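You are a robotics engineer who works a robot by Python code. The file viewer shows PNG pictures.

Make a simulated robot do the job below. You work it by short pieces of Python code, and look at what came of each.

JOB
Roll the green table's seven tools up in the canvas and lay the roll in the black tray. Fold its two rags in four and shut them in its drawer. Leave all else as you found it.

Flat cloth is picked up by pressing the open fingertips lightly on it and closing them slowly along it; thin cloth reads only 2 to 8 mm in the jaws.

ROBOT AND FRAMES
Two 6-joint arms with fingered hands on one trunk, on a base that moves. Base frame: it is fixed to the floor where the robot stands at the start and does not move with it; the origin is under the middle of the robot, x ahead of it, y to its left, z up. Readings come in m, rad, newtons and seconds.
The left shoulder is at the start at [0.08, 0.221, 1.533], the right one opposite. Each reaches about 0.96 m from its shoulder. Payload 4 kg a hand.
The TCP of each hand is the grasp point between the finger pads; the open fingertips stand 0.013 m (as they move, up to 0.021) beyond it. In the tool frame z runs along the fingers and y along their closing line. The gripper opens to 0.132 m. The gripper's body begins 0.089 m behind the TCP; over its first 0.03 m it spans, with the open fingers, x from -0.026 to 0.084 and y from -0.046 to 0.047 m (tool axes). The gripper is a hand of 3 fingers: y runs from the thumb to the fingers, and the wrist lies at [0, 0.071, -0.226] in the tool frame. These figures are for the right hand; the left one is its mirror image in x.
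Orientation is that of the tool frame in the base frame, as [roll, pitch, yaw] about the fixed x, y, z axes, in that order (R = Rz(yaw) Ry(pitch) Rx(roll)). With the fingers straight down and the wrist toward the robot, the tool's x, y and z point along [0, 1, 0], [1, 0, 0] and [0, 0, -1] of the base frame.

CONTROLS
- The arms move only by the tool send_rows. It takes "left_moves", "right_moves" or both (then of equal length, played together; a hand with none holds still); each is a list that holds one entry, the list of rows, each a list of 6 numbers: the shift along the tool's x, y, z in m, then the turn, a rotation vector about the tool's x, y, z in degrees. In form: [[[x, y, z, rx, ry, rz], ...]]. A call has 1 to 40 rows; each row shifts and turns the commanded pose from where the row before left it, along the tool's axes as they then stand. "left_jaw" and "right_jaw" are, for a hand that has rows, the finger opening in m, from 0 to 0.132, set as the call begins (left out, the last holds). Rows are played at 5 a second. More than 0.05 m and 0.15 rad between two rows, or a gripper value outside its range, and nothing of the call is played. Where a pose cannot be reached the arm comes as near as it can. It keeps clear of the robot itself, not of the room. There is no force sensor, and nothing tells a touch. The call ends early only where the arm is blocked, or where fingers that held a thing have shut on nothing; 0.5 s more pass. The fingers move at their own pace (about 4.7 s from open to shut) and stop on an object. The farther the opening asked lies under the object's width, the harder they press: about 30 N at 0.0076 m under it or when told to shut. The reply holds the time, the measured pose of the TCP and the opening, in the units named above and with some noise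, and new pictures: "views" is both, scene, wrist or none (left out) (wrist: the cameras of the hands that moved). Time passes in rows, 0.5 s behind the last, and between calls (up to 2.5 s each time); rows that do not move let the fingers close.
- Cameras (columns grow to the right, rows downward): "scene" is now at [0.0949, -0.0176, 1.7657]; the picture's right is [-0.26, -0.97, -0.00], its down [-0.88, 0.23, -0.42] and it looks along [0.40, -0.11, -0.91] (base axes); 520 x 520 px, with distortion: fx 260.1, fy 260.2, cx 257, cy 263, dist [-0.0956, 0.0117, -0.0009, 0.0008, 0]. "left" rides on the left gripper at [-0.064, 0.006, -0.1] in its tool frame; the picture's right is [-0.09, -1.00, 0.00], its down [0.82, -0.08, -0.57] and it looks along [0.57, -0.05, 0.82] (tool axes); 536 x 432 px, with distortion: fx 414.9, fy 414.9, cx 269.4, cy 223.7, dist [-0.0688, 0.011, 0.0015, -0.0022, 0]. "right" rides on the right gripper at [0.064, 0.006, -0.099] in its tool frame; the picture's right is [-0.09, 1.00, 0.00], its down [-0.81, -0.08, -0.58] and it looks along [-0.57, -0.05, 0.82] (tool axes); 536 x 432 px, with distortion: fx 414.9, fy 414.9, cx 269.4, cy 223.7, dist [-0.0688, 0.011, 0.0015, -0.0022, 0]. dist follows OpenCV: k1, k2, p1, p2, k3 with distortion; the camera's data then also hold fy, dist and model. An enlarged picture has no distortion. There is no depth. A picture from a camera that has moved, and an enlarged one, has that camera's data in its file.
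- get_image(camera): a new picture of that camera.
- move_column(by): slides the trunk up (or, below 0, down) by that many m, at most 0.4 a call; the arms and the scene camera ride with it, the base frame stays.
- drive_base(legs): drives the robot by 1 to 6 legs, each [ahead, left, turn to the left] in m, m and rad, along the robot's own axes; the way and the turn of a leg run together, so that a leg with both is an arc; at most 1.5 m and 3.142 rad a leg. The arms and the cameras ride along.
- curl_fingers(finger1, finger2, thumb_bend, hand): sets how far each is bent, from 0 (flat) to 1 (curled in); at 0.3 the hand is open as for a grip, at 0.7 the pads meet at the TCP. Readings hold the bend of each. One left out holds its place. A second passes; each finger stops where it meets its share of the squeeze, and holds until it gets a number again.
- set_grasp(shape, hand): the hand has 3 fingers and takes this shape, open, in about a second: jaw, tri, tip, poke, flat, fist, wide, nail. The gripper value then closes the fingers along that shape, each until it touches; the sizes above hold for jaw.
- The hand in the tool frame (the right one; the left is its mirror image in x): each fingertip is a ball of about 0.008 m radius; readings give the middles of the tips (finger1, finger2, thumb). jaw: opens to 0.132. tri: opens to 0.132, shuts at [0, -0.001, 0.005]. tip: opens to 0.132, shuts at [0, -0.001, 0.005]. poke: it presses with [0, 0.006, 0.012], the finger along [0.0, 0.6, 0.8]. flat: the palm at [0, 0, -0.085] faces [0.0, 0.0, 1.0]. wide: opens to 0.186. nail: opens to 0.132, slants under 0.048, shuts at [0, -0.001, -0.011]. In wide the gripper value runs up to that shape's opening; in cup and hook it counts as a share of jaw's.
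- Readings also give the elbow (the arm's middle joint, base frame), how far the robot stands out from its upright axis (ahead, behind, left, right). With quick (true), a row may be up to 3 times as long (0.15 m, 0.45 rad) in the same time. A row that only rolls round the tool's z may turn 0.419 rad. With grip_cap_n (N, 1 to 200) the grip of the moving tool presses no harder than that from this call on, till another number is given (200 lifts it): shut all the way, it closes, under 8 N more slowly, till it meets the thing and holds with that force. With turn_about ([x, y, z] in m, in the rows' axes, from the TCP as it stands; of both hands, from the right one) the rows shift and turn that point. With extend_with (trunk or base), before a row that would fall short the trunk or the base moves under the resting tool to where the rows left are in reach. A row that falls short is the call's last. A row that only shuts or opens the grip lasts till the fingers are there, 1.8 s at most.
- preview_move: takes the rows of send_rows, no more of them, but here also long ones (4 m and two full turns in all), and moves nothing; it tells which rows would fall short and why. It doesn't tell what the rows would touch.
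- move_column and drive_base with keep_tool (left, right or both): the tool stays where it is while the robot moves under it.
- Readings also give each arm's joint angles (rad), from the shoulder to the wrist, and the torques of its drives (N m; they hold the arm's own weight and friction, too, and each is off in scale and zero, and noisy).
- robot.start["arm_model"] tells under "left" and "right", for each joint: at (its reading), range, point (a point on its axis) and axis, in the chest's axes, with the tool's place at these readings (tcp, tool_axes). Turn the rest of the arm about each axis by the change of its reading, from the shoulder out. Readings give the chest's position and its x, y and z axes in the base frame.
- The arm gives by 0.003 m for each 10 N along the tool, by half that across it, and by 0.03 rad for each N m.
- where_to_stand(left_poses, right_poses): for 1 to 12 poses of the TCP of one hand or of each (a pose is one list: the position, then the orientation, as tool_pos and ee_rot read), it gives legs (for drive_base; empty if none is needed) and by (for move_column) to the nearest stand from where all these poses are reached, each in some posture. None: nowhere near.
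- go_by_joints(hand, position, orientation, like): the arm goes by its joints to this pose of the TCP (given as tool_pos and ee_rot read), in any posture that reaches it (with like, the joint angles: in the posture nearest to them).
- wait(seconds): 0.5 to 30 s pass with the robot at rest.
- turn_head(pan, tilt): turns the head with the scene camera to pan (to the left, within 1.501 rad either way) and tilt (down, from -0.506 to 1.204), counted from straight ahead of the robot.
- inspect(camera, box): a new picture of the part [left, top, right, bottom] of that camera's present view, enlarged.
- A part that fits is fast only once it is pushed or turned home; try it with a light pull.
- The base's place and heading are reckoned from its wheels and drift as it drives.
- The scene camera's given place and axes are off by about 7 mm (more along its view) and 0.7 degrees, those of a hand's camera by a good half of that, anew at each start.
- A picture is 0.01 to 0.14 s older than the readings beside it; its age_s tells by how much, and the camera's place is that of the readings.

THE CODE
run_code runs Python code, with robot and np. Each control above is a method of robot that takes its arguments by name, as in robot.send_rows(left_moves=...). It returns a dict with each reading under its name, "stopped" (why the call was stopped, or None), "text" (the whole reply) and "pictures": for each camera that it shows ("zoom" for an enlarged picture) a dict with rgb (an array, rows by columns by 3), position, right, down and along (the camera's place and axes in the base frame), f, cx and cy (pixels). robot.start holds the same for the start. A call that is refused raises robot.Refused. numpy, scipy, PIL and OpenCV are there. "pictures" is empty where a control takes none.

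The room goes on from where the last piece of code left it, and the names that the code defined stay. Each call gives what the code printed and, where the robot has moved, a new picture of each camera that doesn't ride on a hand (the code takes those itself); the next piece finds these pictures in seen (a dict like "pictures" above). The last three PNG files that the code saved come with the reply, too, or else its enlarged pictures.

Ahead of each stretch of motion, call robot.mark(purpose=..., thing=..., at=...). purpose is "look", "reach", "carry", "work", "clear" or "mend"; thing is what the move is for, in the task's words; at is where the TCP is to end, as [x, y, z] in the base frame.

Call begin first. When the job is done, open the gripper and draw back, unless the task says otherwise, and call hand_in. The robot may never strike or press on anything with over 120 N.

Request:
begin()

```text
The code runs in /workdir/runs/start0.
time: 0.0
left_tool_pos: [0.4131, 0.0441, 0.8378]
left_ee_rot: [-3.14, -0.002, 1.571]
left_gripper_width: 0.1318
left_shape: jaw
left_bend: [0.3, 0.3, 0.3]
left_fingertips: [[-0.0117, 0.0734, 0.005], [0.0123, 0.0738, 0.0047], [0.0001, -0.0758, 0.0036]]
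left_joint angles: [-0.414, 0.202, 0.0, 1.159, 0.286, -1.998, 0.445]
left_joint torques: [0.62, 11.87, -0.05, 5.61, 0.1, -0.49, 0.12]
left_elbow: [0.183, 0.176, 1.173]
right_tool_pos: [0.344, -0.3495, 0.7989]
right_ee_rot: [-3.14, -0.002, 1.571]
right_gripper_width: 0.1318
right_shape: jaw
right_bend: [0.3, 0.3, 0.3]
right_fingertips: [[0.0126, 0.0741, 0.0054], [-0.0121, 0.0742, 0.0052], [0.0003, -0.0751, 0.0038]]
right_joint angles: [0.367, 0.003, 0.0, 1.283, -0.25, -1.941, -0.379]
right_joint torques: [0.08, 5.9, -0.1, 4.68, -0.12, -0.33, -0.11]
right_elbow: [0.117, -0.235, 1.158]
trunk travel left (down, up): [-0.785, 0.055]
robot x, y, heading: [0.0029, 0.0017, -0.002]
stands out: [0.55, 0.29, 0.31, 0.4]
chest position: [0.0029, -0.001, 1.5324]
chest axes: [[1.0, 0.0, -0.0019], [0.0, 1.0, 0.0007], [0.0019, -0.0007, 1.0]]
head pan, tilt: [-0.26, 1.14]
at 0 s; pictures: scene
```

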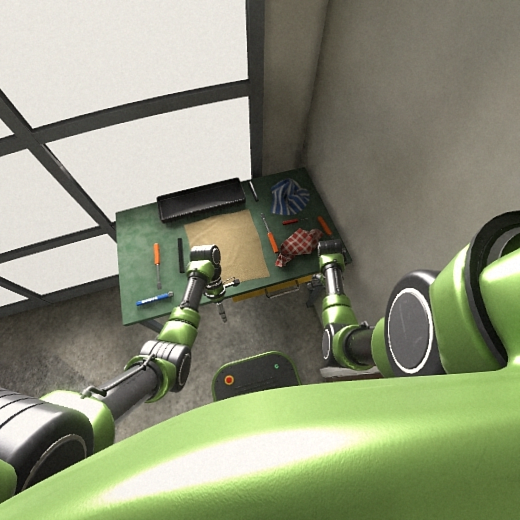

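```python
import numpy as np, cv2
from PIL import Image
print(robot.start.keys())
print(robot.start['arm_model'])
def save(p,name):
    Image.fromarray(np.asarray(p['rgb']).astype(np.uint8)).save(name)
r=robot.inspect(camera='scene',box=[105,130,365,345])
z=r['pictures']['zoom']; print({k:v for k,v in z.items() if k!='rgb'}, z['rgb'].shape)
save(z,'a.png')
print(r['text'])
s=robot.start['pictures']['scene']; print({k:v for k,v in s.items() if k!='rgb'})
l=robot.get_image(camera='left')['pictures']['left']; save(l,'l.png')
rr=robot.get_image(camera='right')['pictures']['right']; save(rr,'r.png')
```

```text
dict_keys(['stopped', 'text', 'time', 'left_tool_pos', 'left_ee_rot', 'left_gripper_width', 'left_shape', 'left_bend', 'left_fingertips', 'left_joint angles', 'left_joint torques', 'left_elbow', 'right_tool_pos', 'right_ee_rot', 'right_gripper_width', 'right_shape', 'right_bend', 'right_fingertips', 'right_joint angles', 'right_joint torques', 'right_elbow', 'trunk travel left (down, up)', 'robot x, y, heading', 'stands out', 'chest position', 'chest axes', 'head pan, tilt', 'pictures', 'arm_model'])
{'left': {'at': [-0.41312, 0.20211, 0.0, 1.15838, 0.28658, -1.9991, 0.44558], 'range': [[-1.8675, 1.8675], [-1.15192, 2.16421], [0.0, 0.0], [0.03491, 2.56563], [-2.86234, 2.86234], [-2.00713, 2.00713], [-3.00197, 3.00197]], 'point': [[0.0769, 0.2219, 0.1037], [0.0771, 0.2218, 0.0001], [0.098, 0.2127, -0.11], [0.1808, 0.1765, -0.3594], [0.2717, 0.1366, -0.4191], [0.4801, 0.0453, -0.4672], [0.4352, 0.0453, -0.521]], 'axis': [[-0.0019, 0.0007, 1.0], [-0.4015, -0.9159, -0.0001], [0.0, 0.0, 0.0], [-0.4015, -0.9159, -0.0001], [-0.8961, 0.3928, 0.2068], [-0.3316, -0.902, 0.2765], [0.6407, -0.0002, 0.7678]], 'slides': [False, False, False, False, False, False, False], 'tcp': [0.41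, 0.0452, -0.693], 'tool_axes': [[0.0007, 1.0, -0.0004], [1.0, -0.0007, 0.0027], [0.0027, -0.0004, -1.0]]}, 'right': {'at': [0.36722, 0.00367, 0.0, 1.28334, -0.24993, -1.94063, -0.37874], 'range': [[-1.8675, 1.8675], [-1.15192, 2.16421], [0.0, 0.0], [0.03491, 2.56563], [-2.86234, 2.86234], [-2.00713, 2.00713], [-3.00197, 3.00197]], 'point': [[0.0769, -0.2198, 0.104], [0.0771, -0.2198, 0.0004], [0.0777, -0.22, -0.1121], [0.1145, -0.2342, -0.3743], [0.2028, -0.2681, -0.4412], [0.4113, -0.3483, -0.5059], [0.3664, -0.3483, -0.5596]], 'axis': [[0.0019, -0.0007, -1.0], [-0.359, -0.9333, -0.0001], [0.0, 0.0, 0.0], [-0.359, -0.9333, -0.0001], [0.8965, -0.3448, -0.2781], [-0.2836, -0.929, 0.2375], [-0.6414, -0.0004, -0.7672]], 'slides': [False, False, False, False, False, False, False], 'tcp': [0.341, -0.3484, -0.7317], 'tool_axes': [[-0.0001, 1.0, -0.0004], [1.0, 0.0001, 0.0019], [0.0019, -0.0004, -1.0]]}}
{'position': array([ 0.0949, -0.0176,  1.7657]), 'right': array([-2.580e-01, -9.662e-01, -2.000e-04]), 'down': array([-0.8784,  0.2346, -0.4164]), 'along': array([ 0.4024, -0.1073, -0.9092]), 'f': 493.0, 'cx': 306.8, 'cy': 312.3, 'age_s': 0.046} (520, 520, 3)
1.90 times; it has an f, cx and cy of its own
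{'position': array([ 0.0949, -0.0176,  1.7657]), 'right': array([-2.580e-01, -9.662e-01, -2.000e-04]), 'down': array([-0.8784,  0.2346, -0.4164]), 'along': array([ 0.4024, -0.1073, -0.9092]), 'f': 260.1, 'cx': 257.0, 'cy': 263.0, 'fy': 260.2, 'dist': array([-0.0956,  0.0117, -0.0009,  0.0008,  0.    ]), 'model': 'radial', 'age_s': 0.046}
at 0 s; pictures: a.png, l.png, r.png
```

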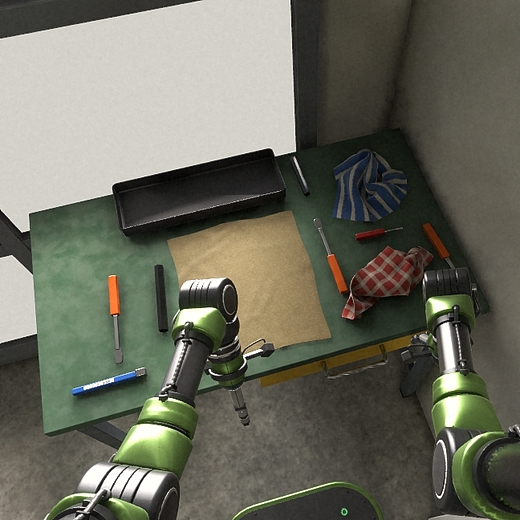

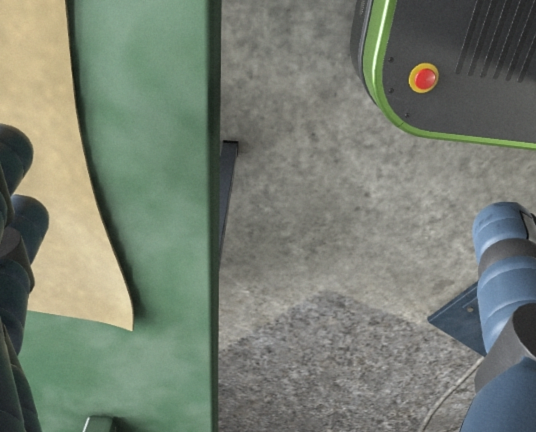

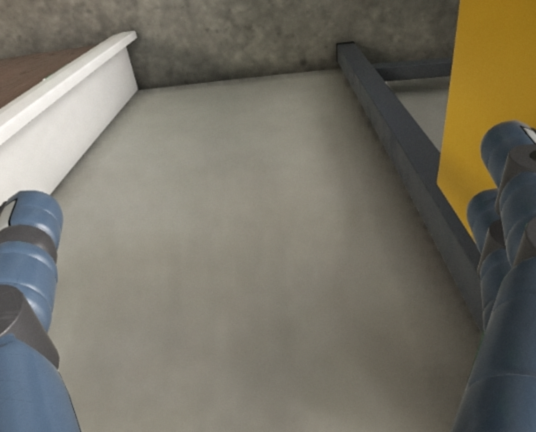

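```python
def zoom(box,name,cam='scene',scale=None):
    z=robot.inspect(camera=cam,box=box)['pictures']['zoom']
    im=Image.fromarray(z['rgb'])
    if scale: im=im.resize((int(im.width*scale),int(im.height*scale)),Image.LANCZOS)
    im.save(name); return z
zA=zoom([115,215,215,325],'a.png',scale=1.7)
zB=zoom([240,160,350,270],'b.png',scale=1.7)
zC=zoom([145,165,285,305],'c.png',scale=1.7)
```

```text
at 0 s; pictures: a.png, b.png, c.png
```

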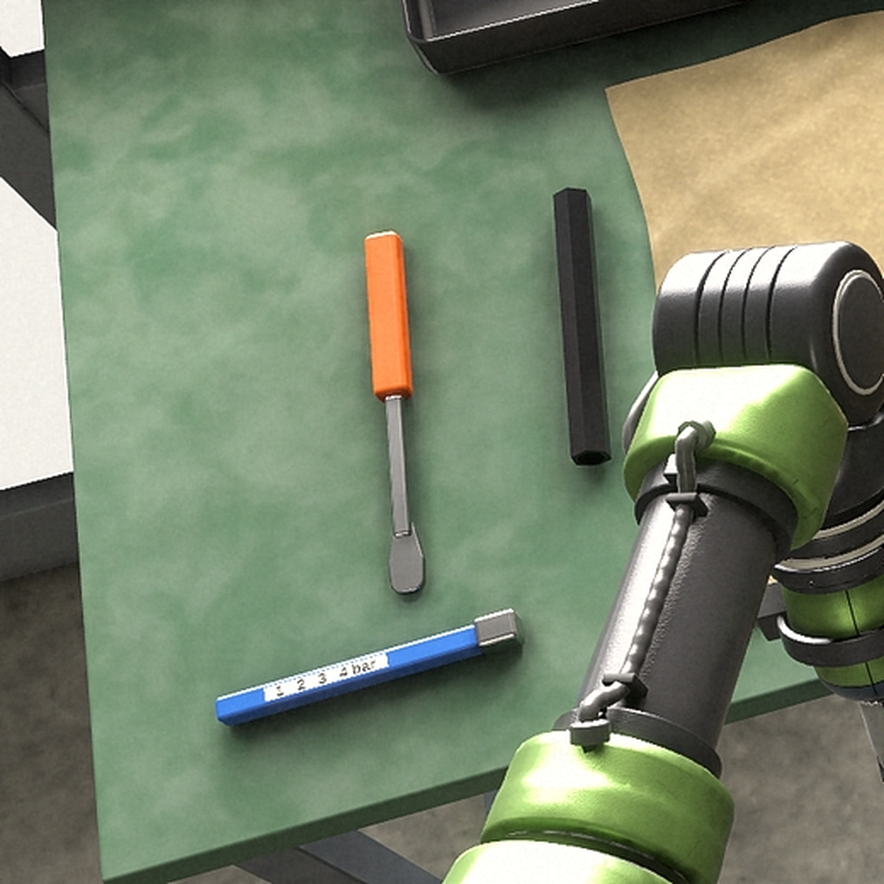

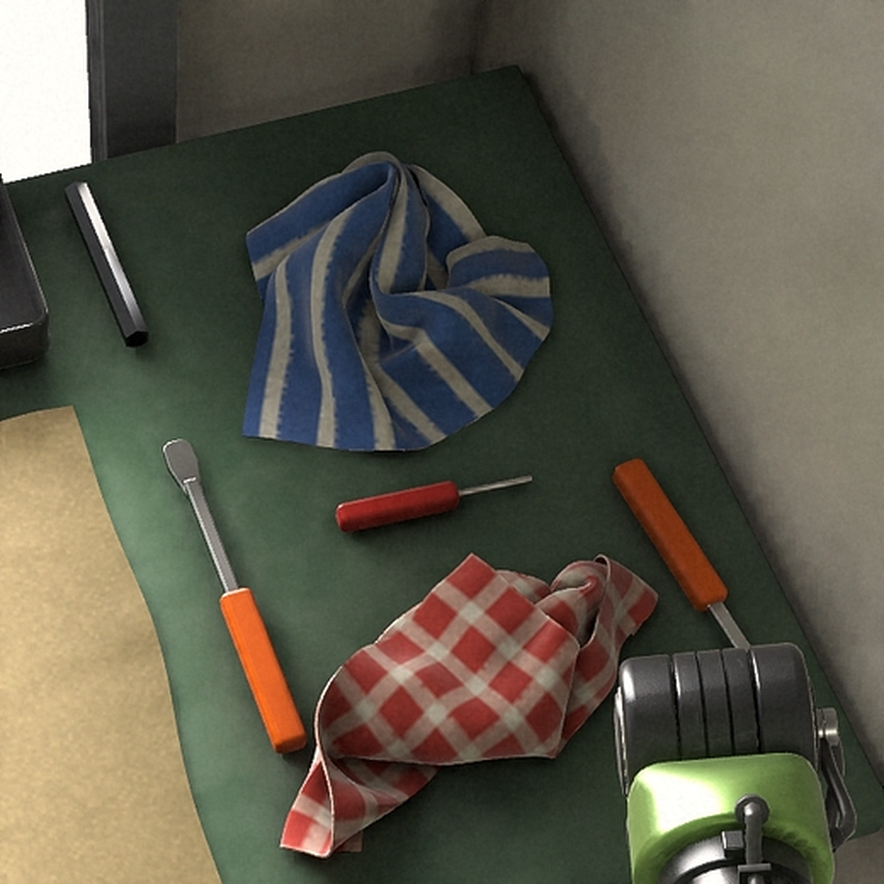

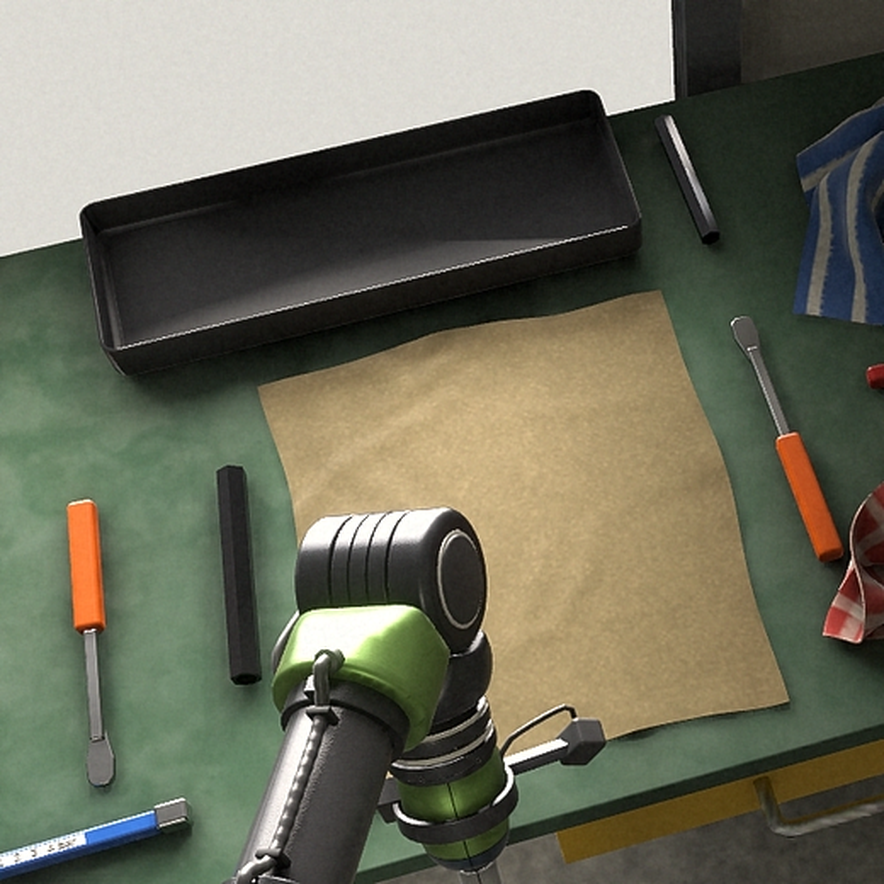

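```python
from scipy.spatial.transform import Rotation as Rot
def ray(p,u,v,scale=1.0):
    u=(u+0.5)/scale-0.5; v=(v+0.5)/scale-0.5
    if 'dist' in p and p['dist'] is not None:
        K=np.array([[p['f'],0,p['cx']],[0,p.get('fy',p['f']),p['cy']],[0,0,1.]])
        xy=cv2.undistortPointsIter(np.array([[[u,v]]],float),K,np.asarray(p['dist'],float),None,None,(3,50,1e-9))[0,0]
    else:
        xy=np.array([(u-p['cx'])/p['f'],(v-p['cy'])/p['f']])
    d=np.asarray(p['right'])*xy[0]+np.asarray(p['down'])*xy[1]+np.asarray(p['along'])
    return np.asarray(p['position'],float),d/np.linalg.norm(d)
def onz(p,u,v,z,scale=1.0):
    o,d=ray(p,u,v,scale); return o+d*(z-o[2])/d[2]
def proj(p,X):
    X=np.atleast_2d(np.asarray(X,float))-np.asarray(p['position'])
    c=np.stack([X@p['right'],X@p['down'],X@p['along']],1)
    x=c[:,0]/c[:,2]; y=c[:,1]/c[:,2]
    if 'dist' in p and p['dist'] is not None:
        k1,k2,p1,p2,k3=p['dist']; r2=x*x+y*y; f=1+k1*r2+k2*r2*r2+k3*r2**3
        x,y=x*f+2*p1*x*y+p2*(r2+2*x*x), y*f+p1*(r2+2*y*y)+2*p2*x*y
    return np.stack([p['f']*x+p['cx'],p.get('fy',p['f'])*y+p['cy']],1)
def tri(*rays):
    A=np.zeros((3,3));b=np.zeros(3)
    for o,d in rays:
        M=np.eye(3)-np.outer(d,d);A+=M;b+=M@o
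    X=np.linalg.solve(A,b)
    return X,[float(np.linalg.norm(np.cross(X-o,d))) for o,d in rays]
np.set_printoptions(precision=4,suppress=True,linewidth=150)
print({k:v for k,v in l.items() if k!='rgb'})
print(tri(ray(l,103,418),ray(zA,591,452,1.7)))
for zz in (0.70,0.72,0.74,0.76,0.78):
    print(zz,'edge by left',onz(l,209,20,zz),onz(l,210,400,zz),'scene',onz(zA,107,880,zz,1.7),onz(zA,500,770,zz,1.7),onz(zC,800,750,zz,1.7))
zl=zoom([0,250,240,432],'a.png',cam='left',scale=1.5)
zd=zoom([220,250,345,345],'b.png',scale=1.7)
zw=zoom([260,250,460,450],'c.png',scale=1.7)
```

```text
{'position': array([ 0.4186, -0.0193,  0.9363]), 'right': array([-0.9957, -0.0926,  0.0006]), 'down': array([-0.0754,  0.8143,  0.5755]), 'along': array([-0.0538,  0.573 , -0.8178]), 'f': 414.9, 'cx': 269.4, 'cy': 223.7, 'fy': 414.9, 'dist': array([-0.0688,  0.011 ,  0.0015, -0.0022,  0.    ]), 'model': 'radial', 'age_s': 0.024}
(array([0.5045, 0.1614, 0.8506]), [0.031040189853601026, 0.03104018985360093])
0.7 edge by left [0.4466 0.0189 0.7   ] [0.4425 0.3684 0.7   ] scene [0.4358 0.4702 0.7   ] [0.4411 0.2648 0.7   ] [ 0.4527 -0.179   0.7   ]
0.72 edge by left [0.4442 0.0157 0.72  ] [0.4404 0.3356 0.72  ] scene [0.4294 0.4611 0.72  ] [0.4346 0.2595 0.72  ] [ 0.446 -0.176  0.72 ]
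0.74 edge by left [0.4419 0.0124 0.74  ] [0.4384 0.3028 0.74  ] scene [0.423  0.4519 0.74  ] [0.4281 0.2542 0.74  ] [ 0.4393 -0.173   0.74  ]
0.76 edge by left [0.4395 0.0092 0.76  ] [0.4364 0.27   0.76  ] scene [0.4166 0.4427 0.76  ] [0.4216 0.2489 0.76  ] [ 0.4326 -0.1699  0.76  ]
0.78 edge by left [0.4371 0.006  0.78  ] [0.4344 0.2372 0.78  ] scene [0.4102 0.4336 0.78  ] [0.4151 0.2436 0.78  ] [ 0.4259 -0.1669  0.78  ]
at 0 s; pictures: a.png, b.png, c.png
```

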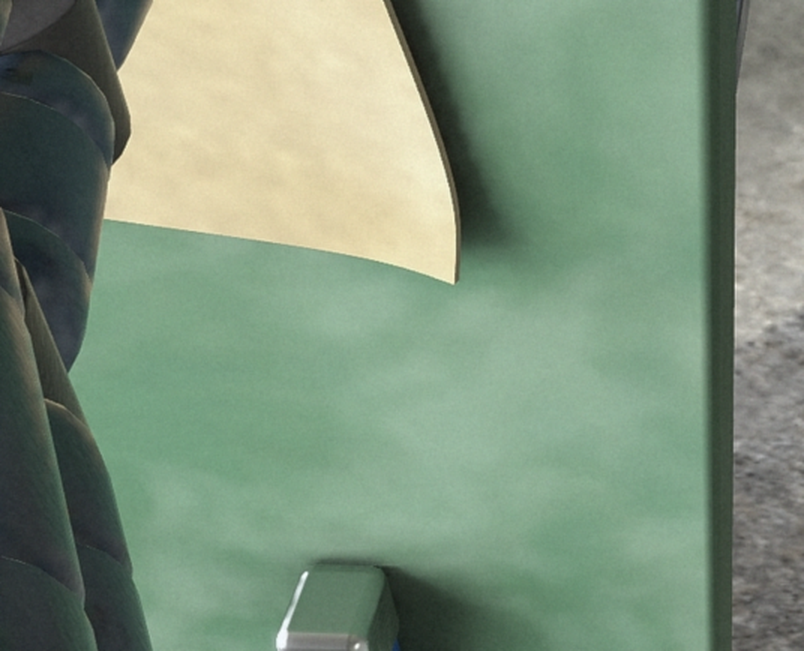

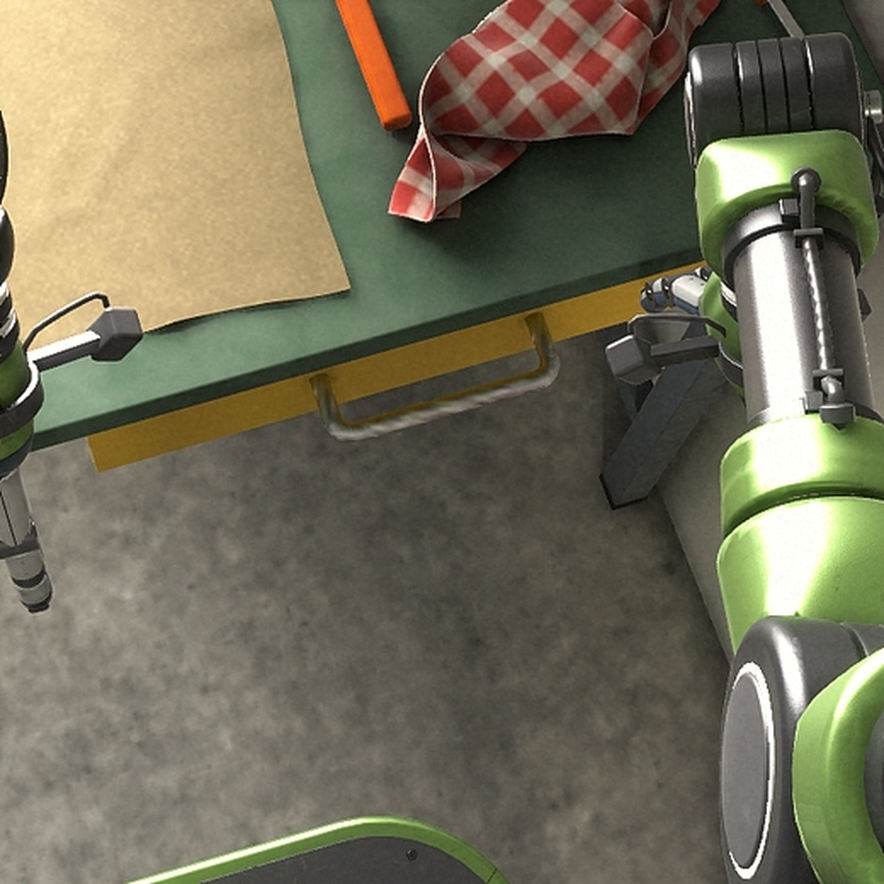

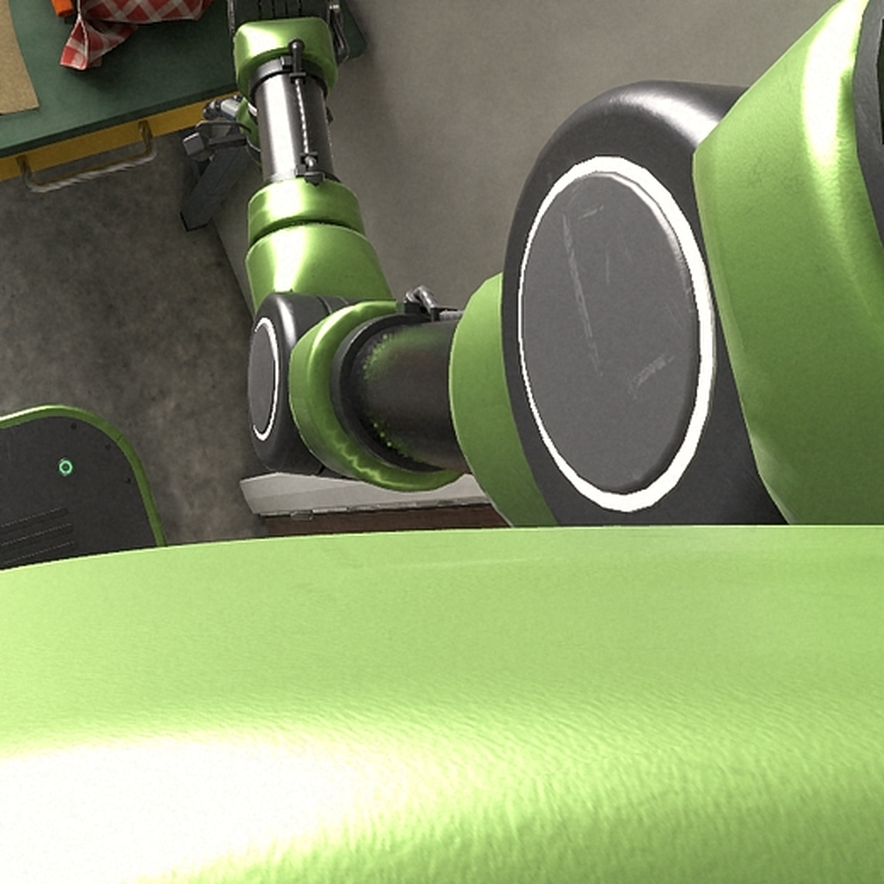

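```python
print(tri(ray(zl,282,640,1.5),ray(zA,512,610,1.7)))
print(tri(ray(zl,360,640,1.5),ray(zA,518,636,1.7)))
print(tri(ray(zl,385,570,1.5),ray(zA,523,644,1.7)))
for zz in (0.70,0.72,0.74):
    print(zz,'canvas corner',onz(zl,457,283,zz,1.5),onz(zC,260,386,zz,1.7),onz(zC,660,291,zz,1.7),onz(zC,789,703,zz,1.7))
print({k:v for k,v in rr.items() if k!='rgb'})
print('leg foot',onz(zd,610,507,0,1.7),onz(zd,645,497,0,1.7),onz(rr,337,43,0),onz(rr,355,42,0))
print('wall base',onz(rr,140,88,0),onz(rr,335,69,0),onz(zd,725,660,0,1.7),onz(zd,655,500,0,1.7))
print('door frame',onz(rr,135,32,0),onz(zw,241,480,0,1.7))
```

```text
(array([0.4918, 0.2174, 0.8174]), [0.010015392730285285, 0.010015392730285176])
(array([0.4786, 0.2169, 0.8167]), [0.010486348221452165, 0.010486348221452255])
(array([0.4789, 0.2185, 0.8034]), [0.010344794882377972, 0.010344794882377908])
0.7 canvas corner [0.5094 0.2693 0.7   ] [0.8546 0.1467 0.7   ] [ 0.8614 -0.1801  0.7   ] [ 0.4891 -0.1814  0.7   ]
0.72 canvas corner [0.5017 0.2449 0.72  ] [0.8404 0.1436 0.72  ] [ 0.847  -0.1771  0.72  ] [ 0.4817 -0.1784  0.72  ]
0.74 canvas corner [0.494  0.2205 0.74  ] [0.8261 0.1406 0.74  ] [ 0.8327 -0.174   0.74  ] [ 0.4743 -0.1753  0.74  ]
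{'position': array([ 0.3504, -0.2852,  0.8983]), 'right': array([ 0.9957, -0.0922, -0.0014]), 'down': array([-0.0746, -0.8149,  0.5748]), 'along': array([-0.0541, -0.5722, -0.8183]), 'f': 414.9, 'cx': 269.4, 'cy': 223.7, 'fy': 414.9, 'dist': array([-0.0688,  0.011 ,  0.0015, -0.0022,  0.    ]), 'model': 'radial', 'age_s': 0.024}
leg foot [ 0.458  -0.4749  0.    ] [ 0.4586 -0.5121  0.    ] [ 0.4713 -0.4745  0.    ] [ 0.5083 -0.4755  0.    ]
wall base [ 0.0443 -0.528   0.    ] [ 0.4666 -0.5271  0.    ] [ 0.2875 -0.5314  0.    ] [ 0.4532 -0.5207  0.    ]
door frame [ 0.0637 -0.4142  0.    ] [ 0.05   -0.4234  0.    ]
at 0 s; pictures: none, as the robot has not moved
```

```python
ZT=0.802
from PIL import ImageDraw
CORR={'R':np.eye(3),'t':np.zeros(3)}
def fix(p):
    """apply the scene camera's correction (in camera axes)"""
    q=dict(p); M=np.stack([p['right'],p['down'],p['along']],1)
    M2=M@CORR['R']; q['right'],q['down'],q['along']=M2[:,0],M2[:,1],M2[:,2]
    q['position']=np.asarray(p['position'])+M@CORR['t']; return q
def ortho(x0,x1,y0,y1,z=None,ppm=1000,name='o.png',grid=0.05,tile=90,pics=None):
    z=ZT if z is None else z
    H=int((x1-x0)*ppm);W=int((y1-y0)*ppm)
    xs=x1-(np.arange(H)+.5)/ppm; ys=y1-(np.arange(W)+.5)/ppm
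    P=np.stack([np.repeat(xs,W),np.tile(ys,H),np.full(H*W,z)],1)
    out=np.zeros((H*W,3),np.uint8)
    if pics is None:
        s=fix(robot.get_image(camera='scene')['pictures']['scene'])
        uv=proj(s,P); u0,v0=np.clip(uv.min(0),0,519); u1,v1=np.clip(uv.max(0),0,519)
        pics=[]
        for u in np.arange(u0-2,u1+2,tile-8):
            for v in np.arange(v0-2,v1+2,tile-8):
                a=int(min(max(u,0),520-tile));b=int(min(max(v,0),520-tile))
                m=(uv[:,0]>=a)&(uv[:,0]<a+tile)&(uv[:,1]>=b)&(uv[:,1]<b+tile)
                if m.any(): pics.append(fix(robot.inspect(camera='scene',box=[a,b,a+tile,b+tile])['pictures']['zoom']))
    for p in pics:
        uv=proj(p,P).astype(np.float32); h,w=p['rgb'].shape[:2]
        m=(uv[:,0]>=1)&(uv[:,0]<w-2)&(uv[:,1]>=1)&(uv[:,1]<h-2)&(((P-p['position'])@p['along'])>0)
        im=cv2.remap(np.asarray(p['rgb']),uv[:,0].reshape(H,W),uv[:,1].reshape(H,W),cv2.INTER_CUBIC).reshape(-1,3)
        out[m]=im[m]
    raw=out.reshape(H,W,3)
    g=(255*(raw/255.)**0.75).astype(np.uint8)
    im=Image.fromarray(g); d=ImageDraw.Draw(im,'RGBA')
    if grid:
        for x in np.arange(np.ceil(x0/grid)*grid,x1,grid):
            v=(x1-x)*ppm; d.line([(0,v),(W,v)],fill=(255,255,255,60)); d.text((2,v-11),f'{x:.2f}',fill=(255,255,0,255))
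        for y in np.arange(np.ceil(y0/grid)*grid,y1,grid):
            u=(y1-y)*ppm; d.line([(u,0),(u,H)],fill=(255,255,255,60)); d.text((u+2,2),f'{y:.2f}',fill=(255,255,0,255))
    im.save(name)
    return {'raw':raw,'x1':x1,'y1':y1,'ppm':ppm,'pics':pics,'z':z}
def oxy(o,u,v): return np.array([o['x1']-v/o['ppm'],o['y1']-u/o['ppm']])
O0=ortho(0.33,0.98,-0.58,0.48,ppm=1200)
```

```text
at 0 s; pictures: o.png
```

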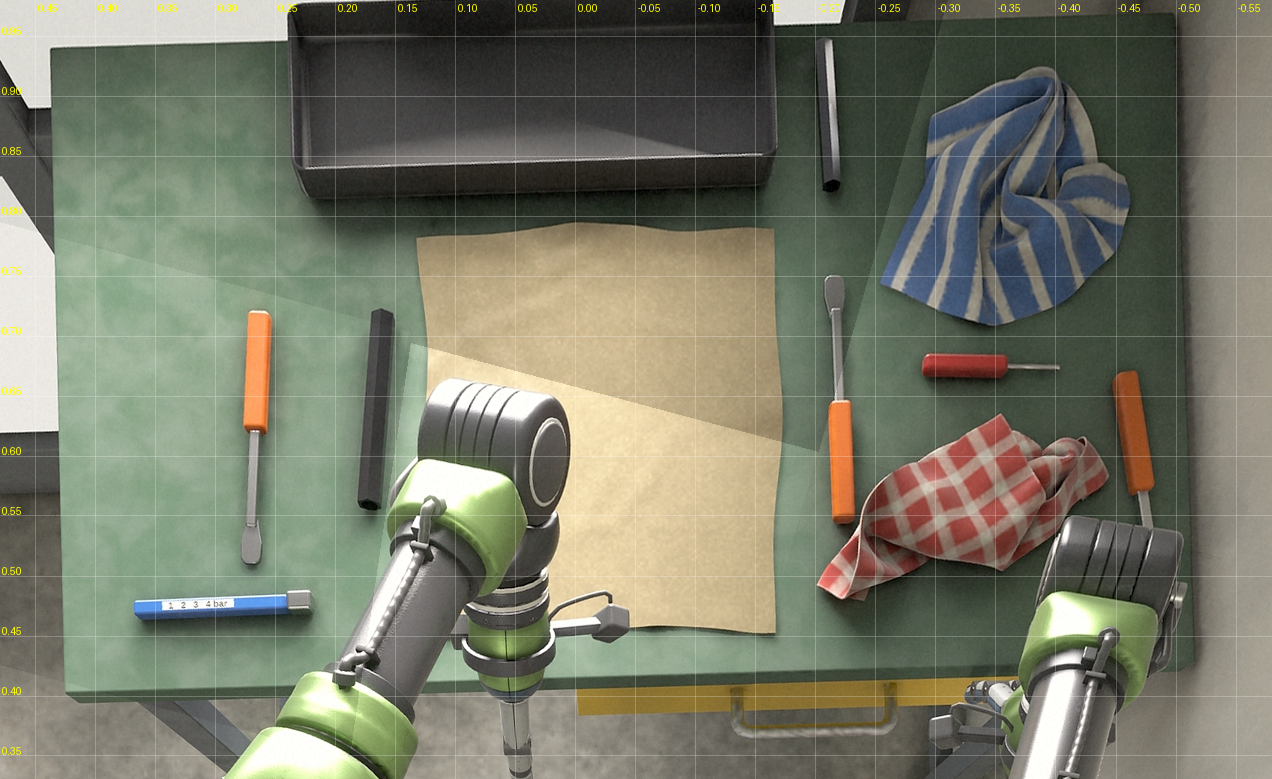

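```python
from scipy.optimize import least_squares
AM=robot.start['arm_model']
def rotm(ax,a):
    ax=np.asarray(ax,float); n=np.linalg.norm(ax)
    if n<1e-9: return np.eye(3)
    ax=ax/n; K=np.array([[0,-ax[2],ax[1]],[ax[2],0,-ax[0]],[-ax[1],ax[0],0]])
    return np.eye(3)+np.sin(a)*K+(1-np.cos(a))*K@K
def fk(h,q,full=False):
    m=AM[h]; R=np.eye(3); t=np.zeros(3); pts=[];axs=[]
    for i in range(7):
        p=np.array(m['point'][i]); pts.append(R@p+t); axs.append(R@np.array(m['axis'][i]))
        Ri=rotm(m['axis'][i],q[i]-m['at'][i]); t=R@(p-Ri@p)+t; R=R@Ri
    P=R@np.array(m['tcp'])+t; Rt=R@np.array(m['tool_axes']).T
    return (P,Rt,np.array(pts),np.array(axs)) if full else (P,Rt)
IDX=[0,1,3,4,5,6]
def ik(h,P,R,chest,q0,lim=True,it=60):
    q=np.array(q0,float); Pc=np.asarray(P)-chest; rg=np.array(AM[h]['range'])
    for k in range(it):
        p,Rt,pts,axs=fk(h,q,True)
        e=np.r_[Pc-p,0.3*Rot.from_matrix(R@Rt.T).as_rotvec()]
        if np.linalg.norm(e)<2e-4: break
        J=np.array([np.r_[np.cross(axs[i],p-pts[i]),0.3*axs[i]] for i in IDX]).T
        dq=np.linalg.solve(J.T@J+1e-4*np.eye(6),J.T@e); dq*=min(1,0.4/max(1e-9,np.abs(dq).max()))
        q[IDX]+=dq
        if lim: q=np.clip(q,rg[:,0],rg[:,1])
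    return q,np.linalg.norm(e)
def margin(h,q):
    rg=np.array(AM[h]['range'])[IDX]; qq=np.array(q)[IDX]; return min((qq-rg[:,0]).min(),(rg[:,1]-qq).min())
R0=np.array([[0,1,0],[1,0,0],[0,0,-1.]]).T
def Rd(yaw,pitch=0,roll=0):
    """fingers down; yaw (deg) = heading of tool y; pitch about tool x, roll about tool y"""
    return rotm([0,0,1],np.radians(yaw))@R0@rotm([1,0,0],np.radians(pitch))@rotm([0,1,0],np.radians(roll))
def feas(h,P,chest,yaws=range(-180,181,15)):
    ok=[]
    for sgn in (1,-1):
        q=np.array(AM[h]['at'])
        for y in [sgn*a for a in range(0,226,15)]:
            q,e=ik(h,P,Rd(y),chest,q,lim=False)
            if e<1e-3 and margin(h,q)>0.03: ok.append(y)
    ok=sorted(set(ok)); 
    segs=[]
    for y in ok:
        if segs and y-segs[-1][1]<=15: segs[-1][1]=y
        else: segs.append([y,y])
    return segs
pts={'left':[(0.48,0.29),(0.66,0.26),(0.52,0.03),(0.47,0.12),(0.78,0.12),(0.9,0.1)],'right':[(0.62,-0.465),(0.68,-0.32),(0.89,-0.21),(0.52,-0.03),(0.47,-0.15),(0.78,-0.15),(0.9,-0.05),(0.88,-0.3)]}
for bx,dz in [(0,-0.15),(0,-0.3),(0.1,0),(0.1,-0.15),(0.1,-0.25),(0.18,-0.05)]:
    print('base',bx,'dz',dz)
    ch=np.array([bx,0,1.5324+dz])
    for h in pts:
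        print('  ',h,[(p,feas(h,[p[0]+0.015,p[1],0.81],ch)) for p in pts[h]])
```

```text
base 0 dz -0.15
   left [((0.48, 0.29), [[-150, -75], [90, 180]]), ((0.66, 0.26), [[75, 165]]), ((0.52, 0.03), [[-195, -90], [45, 135]]), ((0.47, 0.12), [[-180, -90], [60, 150]]), ((0.78, 0.12), []), ((0.9, 0.1), [])]
   right [((0.62, -0.465), [[60, 135]]), ((0.68, -0.32), [[90, 150]]), ((0.89, -0.21), []), ((0.52, -0.03), [[-150, -45], [90, 195]]), ((0.47, -0.15), [[-150, -75], [90, 180]]), ((0.78, -0.15), []), ((0.9, -0.05), []), ((0.88, -0.3), [])]
base 0 dz -0.3
   left [((0.48, 0.29), [[-150, -105], [120, 165]]), ((0.66, 0.26), [[-165, -90], [90, 165]]), ((0.52, 0.03), [[-180, -120], [75, 135]]), ((0.47, 0.12), [[-180, -120], [105, 150]]), ((0.78, 0.12), [[-180, -135], [120, 150]]), ((0.9, 0.1), [])]
   right [((0.62, -0.465), [[-180, -105], [60, 135]]), ((0.68, -0.32), []), ((0.89, -0.21), []), ((0.52, -0.03), [[-135, -75], [120, 180]]), ((0.47, -0.15), [[-150, -105], [120, 165]]), ((0.78, -0.15), [[-165, -120]]), ((0.9, -0.05), []), ((0.88, -0.3), [])]
base 0.1 dz 0
   left [((0.48, 0.29), [[-150, -15], [45, 180]]), ((0.66, 0.26), [[-165, -75]]), ((0.52, 0.03), [[-195, 135]]), ((0.47, 0.12), [[-180, -45], [15, 150]]), ((0.78, 0.12), []), ((0.9, 0.1), [])]
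   right [((0.62, -0.465), [[-195, -120]]), ((0.68, -0.32), [[90, 150]]), ((0.89, -0.21), []), ((0.52, -0.03), [[-135, 195]]), ((0.47, -0.15), [[-150, -15], [45, 180]]), ((0.78, -0.15), []), ((0.9, -0.05), []), ((0.88, -0.3), [])]
base 0.1 dz -0.15
   left [((0.48, 0.29), [[-150, -75], [105, 180]]), ((0.66, 0.26), [[-165, -60], [75, 165]]), ((0.52, 0.03), [[-195, -105], [60, 135]]), ((0.47, 0.12), [[-180, -105], [75, 150]]), ((0.78, 0.12), [[-180, -105]]), ((0.9, 0.1), [])]
   right [((0.62, -0.465), [[-195, -90], [30, 135]]), ((0.68, -0.32), [[-180, -75], [45, 150]]), ((0.89, -0.21), []), ((0.52, -0.03), [[-135, -60], [105, 195]]), ((0.47, -0.15), [[-150, -75], [105, 180]]), ((0.78, -0.15), []), ((0.9, -0.05), []), ((0.88, -0.3), [])]
base 0.1 dz -0.25
   left [((0.48, 0.29), [[-150, -90], [120, 180]]), ((0.66, 0.26), [[-165, -90], [105, 165]]), ((0.52, 0.03), [[-195, -135], [75, 135]]), ((0.47, 0.12), [[-180, -120], [90, 150]]), ((0.78, 0.12), []), ((0.9, 0.1), [[-180, -180], [165, 165]])]
   right [((0.62, -0.465), [[-195, -120], [60, 135]]), ((0.68, -0.32), [[-180, -105], [75, 150]]), ((0.89, -0.21), [[150, 165]]), ((0.52, -0.03), [[-135, -75], [135, 195]]), ((0.47, -0.15), [[-150, -90], [120, 180]]), ((0.78, -0.15), [[45, 45]]), ((0.9, -0.05), []), ((0.88, -0.3), [[-165, -150]])]
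base 0.18 dz -0.05
   left [((0.48, 0.29), [[-150, -45], [75, 180]]), ((0.66, 0.26), [[-165, -45], [45, 165]]), ((0.52, 0.03), [[-195, -90], [30, 135]]), ((0.47, 0.12), [[-195, -90], [30, 150]]), ((0.78, 0.12), [[-180, -90], [75, 150]]), ((0.9, 0.1), [])]
   right [((0.62, -0.465), [[-195, -60], [0, 135]]), ((0.68, -0.32), [[-180, -45], [15, 150]]), ((0.89, -0.21), []), ((0.52, -0.03), [[-135, -30], [90, 195]]), ((0.47, -0.15), [[-150, -45], [75, 180]]), ((0.78, -0.15), [[-165, -75], [90, 180]]), ((0.9, -0.05), []), ((0.88, -0.3), [])]
at 0 s; pictures: none, as the robot has not moved
```

```python
def wrap(a): return (a+np.pi)%(2*np.pi)-np.pi
GE={}
for h in AM:
    m=AM[h]; q0=np.zeros(7); P,R,pts,axs=fk(h,q0,True)
    GE[h]=dict(P=P,R=R,pts=pts,axs=axs,w=R.T@(pts[5]-P))
    print(h,pts,axs,P,R,GE[h]['w'],sep='\n')
def aik(h,P,R,chest,head=0.0):
    """both wrist branches; returns list of q (unclipped) or []"""
    g=GE[h]; Rc=rotm([0,0,1],-head); Pc=Rc@(np.asarray(P)-chest); R=Rc@R
    W=Pc+R@g['w']; S=g['pts'][1]; d=W-S
    u=g['pts'][3]-S; f=g['pts'][5]-g['pts'][3]
    L1=np.hypot(u[0],u[2]);L2=np.hypot(f[0],f[2]); D=np.linalg.norm(d)
    c=(D*D-L1*L1-L2*L2)/(2*L1*L2)
    if abs(c)>1: return []
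    au=np.arctan2(u[0],-u[2]); af=np.arctan2(f[0],-f[2])
    e=np.arccos(c); q=np.zeros(7)
    q[0]=np.arctan2(d[1],d[0])*np.sign(g['axs'][0][2])
    q[3]=e-(af-au)
    q[1]=np.arctan2(np.hypot(d[0],d[1]),-d[2])-np.arctan2(L2*np.sin(e),L1+L2*np.cos(e))-au
    A=rotm(g['axs'][0],q[0])@rotm(g['axs'][1],q[1])@rotm(g['axs'][3],q[3])
    M=A.T@R@g['R'].T
    a5,a6,a7=g['axs'][4:7]; v=M@a7; out=[]
    for s in (-1,1):
        q6=s*np.arccos(np.clip(np.sign(a5@a7)*(v@a5),-1,1))
        v0=rotm(a6,q6)@a7; p0=v0-a5*(v0@a5); p1=v-a5*(v@a5)
        q5=np.arctan2(a5@np.cross(p0,p1),p0@p1)
        N=(rotm(a5,q5)@rotm(a6,q6)).T@M; b=N@a6
        q7=np.arctan2(a7@np.cross(a6,b),a6@b)
        qq=q.copy(); qq[4:]=q5,q6,q7; out.append(qq)
    return out
ch=np.array(robot.start['chest position'])
for h in AM:
    print(aik(h,robot.start[h+'_tool_pos'],Rot.from_euler('xyz',robot.start[h+'_ee_rot']).as_matrix(),ch),robot.start[h+'_joint angles'])
def segs(h,P,chest,pitch=0,roll=0,br=0,mg=0.03):
    ok=[y for y in range(-180,180,5) if (lambda s: len(s) and margin(h,s[br])>mg)(aik(h,P,Rd(y,pitch,roll),chest))]
    sg=[]
    for y in ok:
        if sg and y-sg[-1][1]<=5: sg[-1][1]=y
        else: sg.append([y,y])
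    return sg
pts={'left':[(0.49,0.28),(0.66,0.263),(0.655,0.165),(0.58,0.0),(0.49,0.09),(0.78,0.09),(0.9,0.04)],'right':[(0.61,-0.468),(0.69,-0.33),(0.64,-0.22),(0.90,-0.21),(0.58,-0.03),(0.49,-0.11),(0.78,-0.11),(0.9,0.04)]}
for bx,dz in [(0.15,0),(0.2,0),(0.25,0),(0.2,-0.06),(0.25,-0.06),(0.25,-0.12)]:
    print('base',bx,'dz',dz)
    ch=np.array([bx,0,1.5324+dz])
    for h in pts:
        for p in pts[h]: print('  ',h,p,segs(h,[p[0],p[1],0.816],ch))
```

```text
left
[[ 0.0769  0.2219  0.1037]
 [ 0.0771  0.2218  0.0001]
 [ 0.0773  0.2218 -0.1123]
 [ 0.1158  0.2216 -0.3748]
 [ 0.0781  0.2215 -0.4843]
 [ 0.0785  0.2214 -0.7169]
 [ 0.0787  0.2213 -0.787 ]]
[[-0.0019  0.0007  1.    ]
 [-0.     -1.      0.0007]
 [ 0.      0.      0.    ]
 [-0.     -1.      0.0007]
 [-0.0019  0.0007  1.    ]
 [ 0.     -1.      0.0007]
 [-0.0018  0.0007  1.    ]]
[ 0.1698  0.2212 -0.935 ]
[[-0.0001  0.7649  0.6441]
 [ 1.      0.0006 -0.0006]
 [-0.0008  0.6441 -0.7649]]
[ 0.0001  0.0707 -0.2256]
right
[[ 0.0769 -0.2198  0.104 ]
 [ 0.0771 -0.2198  0.0004]
 [ 0.0773 -0.2199 -0.1121]
 [ 0.1157 -0.2201 -0.3744]
 [ 0.078  -0.2201 -0.484 ]
 [ 0.0784 -0.2203 -0.7165]
 [ 0.0785 -0.2203 -0.7865]]
[[ 0.0019 -0.0007 -1.    ]
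 [ 0.     -1.      0.0006]
 [ 0.      0.      0.    ]
 [ 0.     -1.      0.0006]
 [ 0.0018 -0.0006 -1.    ]
 [ 0.0001 -0.9999  0.0006]
 [ 0.0018 -0.0007 -1.    ]]
[ 0.1696 -0.2204 -0.9347]
[[-0.0001  0.7649  0.6442]
 [ 1.      0.0005 -0.0004]
 [-0.0006  0.6442 -0.7649]]
[ 0.      0.0707 -0.2257]
[array([-0.413 ,  0.2082,  0.    ,  1.1444,  0.2863, -1.9962,  0.4455]), array([-0.413 ,  0.2082,  0.    ,  1.1444, -2.8554,  1.9962, -2.6961])] [-0.414, 0.202, 0.0, 1.159, 0.286, -1.998, 0.445]
[array([ 0.3678,  0.0092,  0.    ,  1.2707, -0.2492, -1.9376, -0.3789]), array([0.3678, 0.0092, 0.    , 1.2707, 2.8922, 1.9376, 2.7626])] [0.367, 0.003, 0.0, 1.283, -0.25, -1.941, -0.379]
base 0.15 dz 0
   left (0.49, 0.28) [[-180, -175], [-160, -20], [45, 175]]
   left (0.66, 0.263) [[-180, -180], [-165, 175]]
   left (0.655, 0.165) [[-180, 165]]
   left (0.58, 0.0) [[-180, 140], [155, 175]]
   left (0.49, 0.09) [[-180, -60], [5, 145], [160, 175]]
   left (0.78, 0.09) [[-180, -145], [115, 160], [175, 175]]
   left (0.9, 0.04) []
   right (0.61, -0.468) [[-180, 140], [155, 175]]
   right (0.69, -0.33) [[-180, -60], [35, 160], [175, 175]]
   right (0.64, -0.22) [[-175, 170]]
   right (0.9, -0.21) []
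   right (0.58, -0.03) [[-180, -160], [-145, 175]]
   right (0.49, -0.11) [[-180, -165], [-150, -10], [55, 175]]
   right (0.78, -0.11) [[-180, -175], [-160, -115], [135, 175]]
   right (0.9, 0.04) []
base 0.2 dz 0
   left (0.49, 0.28) [[-180, -170], [-160, -20], [50, 175]]
   left (0.66, 0.263) [[-180, -180], [-165, 175]]
   left (0.655, 0.165) [[-180, 165]]
   left (0.58, 0.0) [[-180, 135], [150, 175]]
   left (0.49, 0.09) [[-180, -65], [0, 140], [155, 175]]
   left (0.78, 0.09) [[-180, -105], [75, 160], [175, 175]]
   left (0.9, 0.04) []
   right (0.61, -0.468) [[-180, 135], [150, 175]]
   right (0.69, -0.33) [[-180, 160], [175, 175]]
   right (0.64, -0.22) [[-175, -15], [15, 175]]
   right (0.9, -0.21) []
   right (0.58, -0.03) [[-180, -155], [-140, 15], [50, 175]]
   right (0.49, -0.11) [[-180, -160], [-145, -5], [60, 175]]
   right (0.78, -0.11) [[-180, -175], [-160, -75], [100, 175]]
   right (0.9, 0.04) []
base 0.25 dz 0
   left (0.49, 0.28) [[-180, -165], [-155, -10], [50, 175]]
   left (0.66, 0.263) [[-180, -180], [-165, -20], [35, 175]]
   left (0.655, 0.165) [[-180, -35], [15, 165], [175, 175]]
   left (0.58, 0.0) [[-180, -65], [-15, 130], [145, 175]]
   left (0.49, 0.09) [[-180, -70], [-5, 135], [145, 175]]
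   left (0.78, 0.09) [[-180, -60], [25, 155], [170, 175]]
   left (0.9, 0.04) []
   right (0.61, -0.468) [[-180, 130], [145, 175]]
   right (0.69, -0.33) [[-180, 155], [170, 175]]
   right (0.64, -0.22) [[-175, -30], [30, 175]]
   right (0.9, -0.21) [[-170, -135], [135, 175]]
   right (0.58, -0.03) [[-180, -150], [-135, 10], [65, 175]]
   right (0.49, -0.11) [[-180, -150], [-140, 0], [65, 175]]
   right (0.78, -0.11) [[-180, -175], [-160, -20], [45, 175]]
   right (0.9, 0.04) []
base 0.2 dz -0.06
   left (0.49, 0.28) [[-180, -170], [-160, -45], [75, 175]]
   left (0.66, 0.263) [[-180, -180], [-165, -50], [60, 175]]
   left (0.655, 0.165) [[-180, -65], [45, 165]]
   left (0.58, 0.0) [[-180, -90], [20, 135], [150, 175]]
   left (0.49, 0.09) [[-180, -95], [30, 140], [155, 175]]
   left (0.78, 0.09) [[-180, -55], [25, 155], [175, 175]]
   left (0.9, 0.04) []
   right (0.61, -0.468) [[-180, -85], [15, 135], [150, 175]]
   right (0.69, -0.33) [[-180, -60], [30, 155], [175, 175]]
   right (0.64, -0.22) [[-170, -55], [55, 170]]
   right (0.9, -0.21) [[-170, -135], [135, 175]]
   right (0.58, -0.03) [[-180, -155], [-140, -25], [90, 175]]
   right (0.49, -0.11) [[-180, -160], [-145, -35], [90, 175]]
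   right (0.78, -0.11) [[-180, -175], [-160, -20], [45, 175]]
   right (0.9, 0.04) []
base 0.25 dz -0.06
   left (0.49, 0.28) [[-180, -165], [-155, -40], [80, 175]]
   left (0.66, 0.263) [[-180, -180], [-165, -50], [65, 175]]
   left (0.655, 0.165) [[-180, -70], [50, 160]]
   left (0.58, 0.0) [[-180, -100], [15, 130], [145, 175]]
   left (0.49, 0.09) [[-180, -100], [20, 135], [150, 175]]
   left (0.78, 0.09) [[-180, -40], [10, 155], [170, 175]]
   left (0.9, 0.04) [[-180, -130], [95, 155], [170, 175]]
   right (0.61, -0.468) [[-180, -95], [15, 130], [145, 175]]
   right (0.69, -0.33) [[-180, -70], [40, 155], [170, 175]]
   right (0.64, -0.22) [[-170, -60], [60, 170]]
   right (0.9, -0.21) [[-170, -90], [95, 175]]
   right (0.58, -0.03) [[-180, -150], [-135, -25], [95, 175]]
   right (0.49, -0.11) [[-180, -150], [-140, -25], [95, 175]]
   right (0.78, -0.11) [[-180, -175], [-160, -15], [45, 175]]
   right (0.9, 0.04) [[-180, -165], [-150, -115], [165, 175]]
base 0.25 dz -0.12
   left (0.49, 0.28) [[-180, -165], [-155, -60], [100, 175]]
   left (0.66, 0.263) [[-180, -180], [-165, -70], [80, 175]]
   left (0.655, 0.165) [[-180, -85], [65, 160]]
   left (0.58, 0.0) [[-180, -115], [35, 130], [150, 175]]
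   left (0.49, 0.09) [[-180, -115], [40, 135], [150, 175]]
   left (0.78, 0.09) [[-180, -80], [45, 155], [175, 175]]
   left (0.9, 0.04) [[-180, -100], [65, 155], [170, 175]]
   right (0.61, -0.468) [[-180, -115], [30, 130], [150, 175]]
   right (0.69, -0.33) [[-180, -90], [55, 155], [170, 175]]
   right (0.64, -0.22) [[-170, -75], [75, 170]]
   right (0.9, -0.21) [[-170, -55], [55, 170]]
   right (0.58, -0.03) [[-180, -150], [-135, -40], [115, 175]]
   right (0.49, -0.11) [[-180, -155], [-140, -45], [110, 175]]
   right (0.78, -0.11) [[-180, -175], [-155, -50], [75, 175]]
   right (0.9, 0.04) [[-180, -165], [-145, -80], [130, 175]]
at 0 s; pictures: none, as the robot has not moved
```

```python
for bx,dz in [(0,0),(0.17,0.03),(0.2,0.03),(0.2,0.05)]:
    ch=np.array([bx,0,1.5324+dz]); print(bx,dz)
    for h,p in [('left',(0.49,0.28,0.816)),('left',(0.49,0.28,0.9)),('left',(0.6,0.0,0.83)),('left',(0.6,0.0,0.92)),('right',(0.6,-0.04,0.83)),('right',(0.6,-0.04,0.92)),('right',(0.69,-0.33,0.816)),('right',(0.69,-0.33,0.92)),('left',(0.66,0.263,0.816)),('right',(0.61,-0.468,0.816))]:
        o=[]
        for pit in (0,-5,-10,-20):
            s=aik(h,p,Rd(0,pit),ch); o.append(round(margin(h,s[0]),2) if s else None)
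        print('   ',h,p,o)
g=robot.get_image(camera='scene'); print(g.keys())
pv=robot.preview_move(left_moves=[[[0,0,-0.1,0,0,0]]]); print(pv['text'])
```

```text
0 0
    left (0.49, 0.28, 0.816) [np.float64(0.12), np.float64(0.14), np.float64(0.19), np.float64(0.31)]
    left (0.49, 0.28, 0.9) [np.float64(-0.19), np.float64(-0.14), np.float64(-0.09), np.float64(0.05)]
    left (0.6, 0.0, 0.83) [None, None, None, None]
    left (0.6, 0.0, 0.92) [None, None, np.float64(0.19), np.float64(0.21)]
    right (0.6, -0.04, 0.83) [None, None, None, np.float64(0.42)]
    right (0.6, -0.04, 0.92) [None, np.float64(0.14), np.float64(0.12), np.float64(0.17)]
    right (0.69, -0.33, 0.816) [None, None, None, None]
    right (0.69, -0.33, 0.92) [None, None, None, np.float64(0.33)]
    left (0.66, 0.263, 0.816) [None, None, None, None]
    right (0.61, -0.468, 0.816) [None, None, None, None]
0.17 0.03
    left (0.49, 0.28, 0.816) [np.float64(0.07), np.float64(0.14), np.float64(0.22), np.float64(0.41)]
    left (0.49, 0.28, 0.9) [np.float64(-0.18), np.float64(-0.11), np.float64(-0.02), np.float64(0.17)]
    left (0.6, 0.0, 0.83) [np.float64(0.24), np.float64(0.26), np.float64(0.3), np.float64(0.42)]
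    left (0.6, 0.0, 0.92) [np.float64(-0.09), np.float64(-0.04), np.float64(0.01), np.float64(0.14)]
    right (0.6, -0.04, 0.83) [np.float64(0.18), np.float64(0.21), np.float64(0.26), np.float64(0.39)]
    right (0.6, -0.04, 0.92) [np.float64(-0.13), np.float64(-0.08), np.float64(-0.03), np.float64(0.11)]
    right (0.69, -0.33, 0.816) [None, None, np.float64(0.41), np.float64(0.48)]
    right (0.69, -0.33, 0.92) [np.float64(-0.08), np.float64(-0.05), np.float64(-0.0), np.float64(0.12)]
    left (0.66, 0.263, 0.816) [np.float64(0.28), np.float64(0.27), np.float64(0.3), np.float64(0.41)]
    right (0.61, -0.468, 0.816) [None, np.float64(0.39), np.float64(0.41), np.float64(0.5)]
0.2 0.03
    left (0.49, 0.28, 0.816) [np.float64(0.08), np.float64(0.15), np.float64(0.24), np.float64(0.43)]
    left (0.49, 0.28, 0.9) [np.float64(-0.17), np.float64(-0.09), np.float64(-0.0), np.float64(0.2)]
    left (0.6, 0.0, 0.83) [np.float64(0.19), np.float64(0.23), np.float64(0.28), np.float64(0.41)]
    left (0.6, 0.0, 0.92) [np.float64(-0.11), np.float64(-0.06), np.float64(0.0), np.float64(0.14)]
    right (0.6, -0.04, 0.83) [np.float64(0.14), np.float64(0.19), np.float64(0.24), np.float64(0.38)]
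    right (0.6, -0.04, 0.92) [np.float64(-0.15), np.float64(-0.09), np.float64(-0.03), np.float64(0.11)]
    right (0.69, -0.33, 0.816) [np.float64(0.31), np.float64(0.31), np.float64(0.33), np.float64(0.44)]
    right (0.69, -0.33, 0.92) [np.float64(-0.13), np.float64(-0.09), np.float64(-0.04), np.float64(0.1)]
    left (0.66, 0.263, 0.816) [np.float64(0.18), np.float64(0.21), np.float64(0.26), np.float64(0.39)]
    right (0.61, -0.468, 0.816) [np.float64(0.32), np.float64(0.33), np.float64(0.37), np.float64(0.48)]
0.2 0.05
    left (0.49, 0.28, 0.816) [np.float64(0.14), np.float64(0.21), np.float64(0.3), np.float64(0.49)]
    left (0.49, 0.28, 0.9) [np.float64(-0.11), np.float64(-0.03), np.float64(0.05), np.float64(0.25)]
    left (0.6, 0.0, 0.83) [np.float64(0.28), np.float64(0.31), np.float64(0.35), np.float64(0.48)]
    left (0.6, 0.0, 0.92) [np.float64(-0.05), np.float64(0.0), np.float64(0.06), np.float64(0.19)]
    right (0.6, -0.04, 0.83) [np.float64(0.22), np.float64(0.26), np.float64(0.31), np.float64(0.45)]
    right (0.6, -0.04, 0.92) [np.float64(-0.09), np.float64(-0.04), np.float64(0.03), np.float64(0.17)]
    right (0.69, -0.33, 0.816) [None, np.float64(0.38), np.float64(0.43), np.float64(0.52)]
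    right (0.69, -0.33, 0.92) [np.float64(-0.06), np.float64(-0.02), np.float64(0.03), np.float64(0.16)]
    left (0.66, 0.263, 0.816) [np.float64(0.3), np.float64(0.3), np.float64(0.34), np.float64(0.46)]
    right (0.61, -0.468, 0.816) [np.float64(0.31), np.float64(0.43), np.float64(0.45), np.float64(0.56)]
dict_keys(['stopped', 'text', 'taken', 'pictures'])
left hand would fall short: row 1 (row 1: joint 5 at its end (1 is at the shoulder); short by 0.096 m and 0.0 rad; no clear posture reaches the last pose from here; it does with the base 0.0 m ahead and 0.2 to the left; it does with the tool turned by [0.0, -0.524, 0.0] rad about the base axes; with extend_with the robot looks for a place from which the rows are in reach)
left fingertips at the last pose, as now bent (base frame): [[0.486, 0.033, 0.933], [0.486, 0.057, 0.933], [0.337, 0.045, 0.934]]
at 0 s; pictures: scene
```

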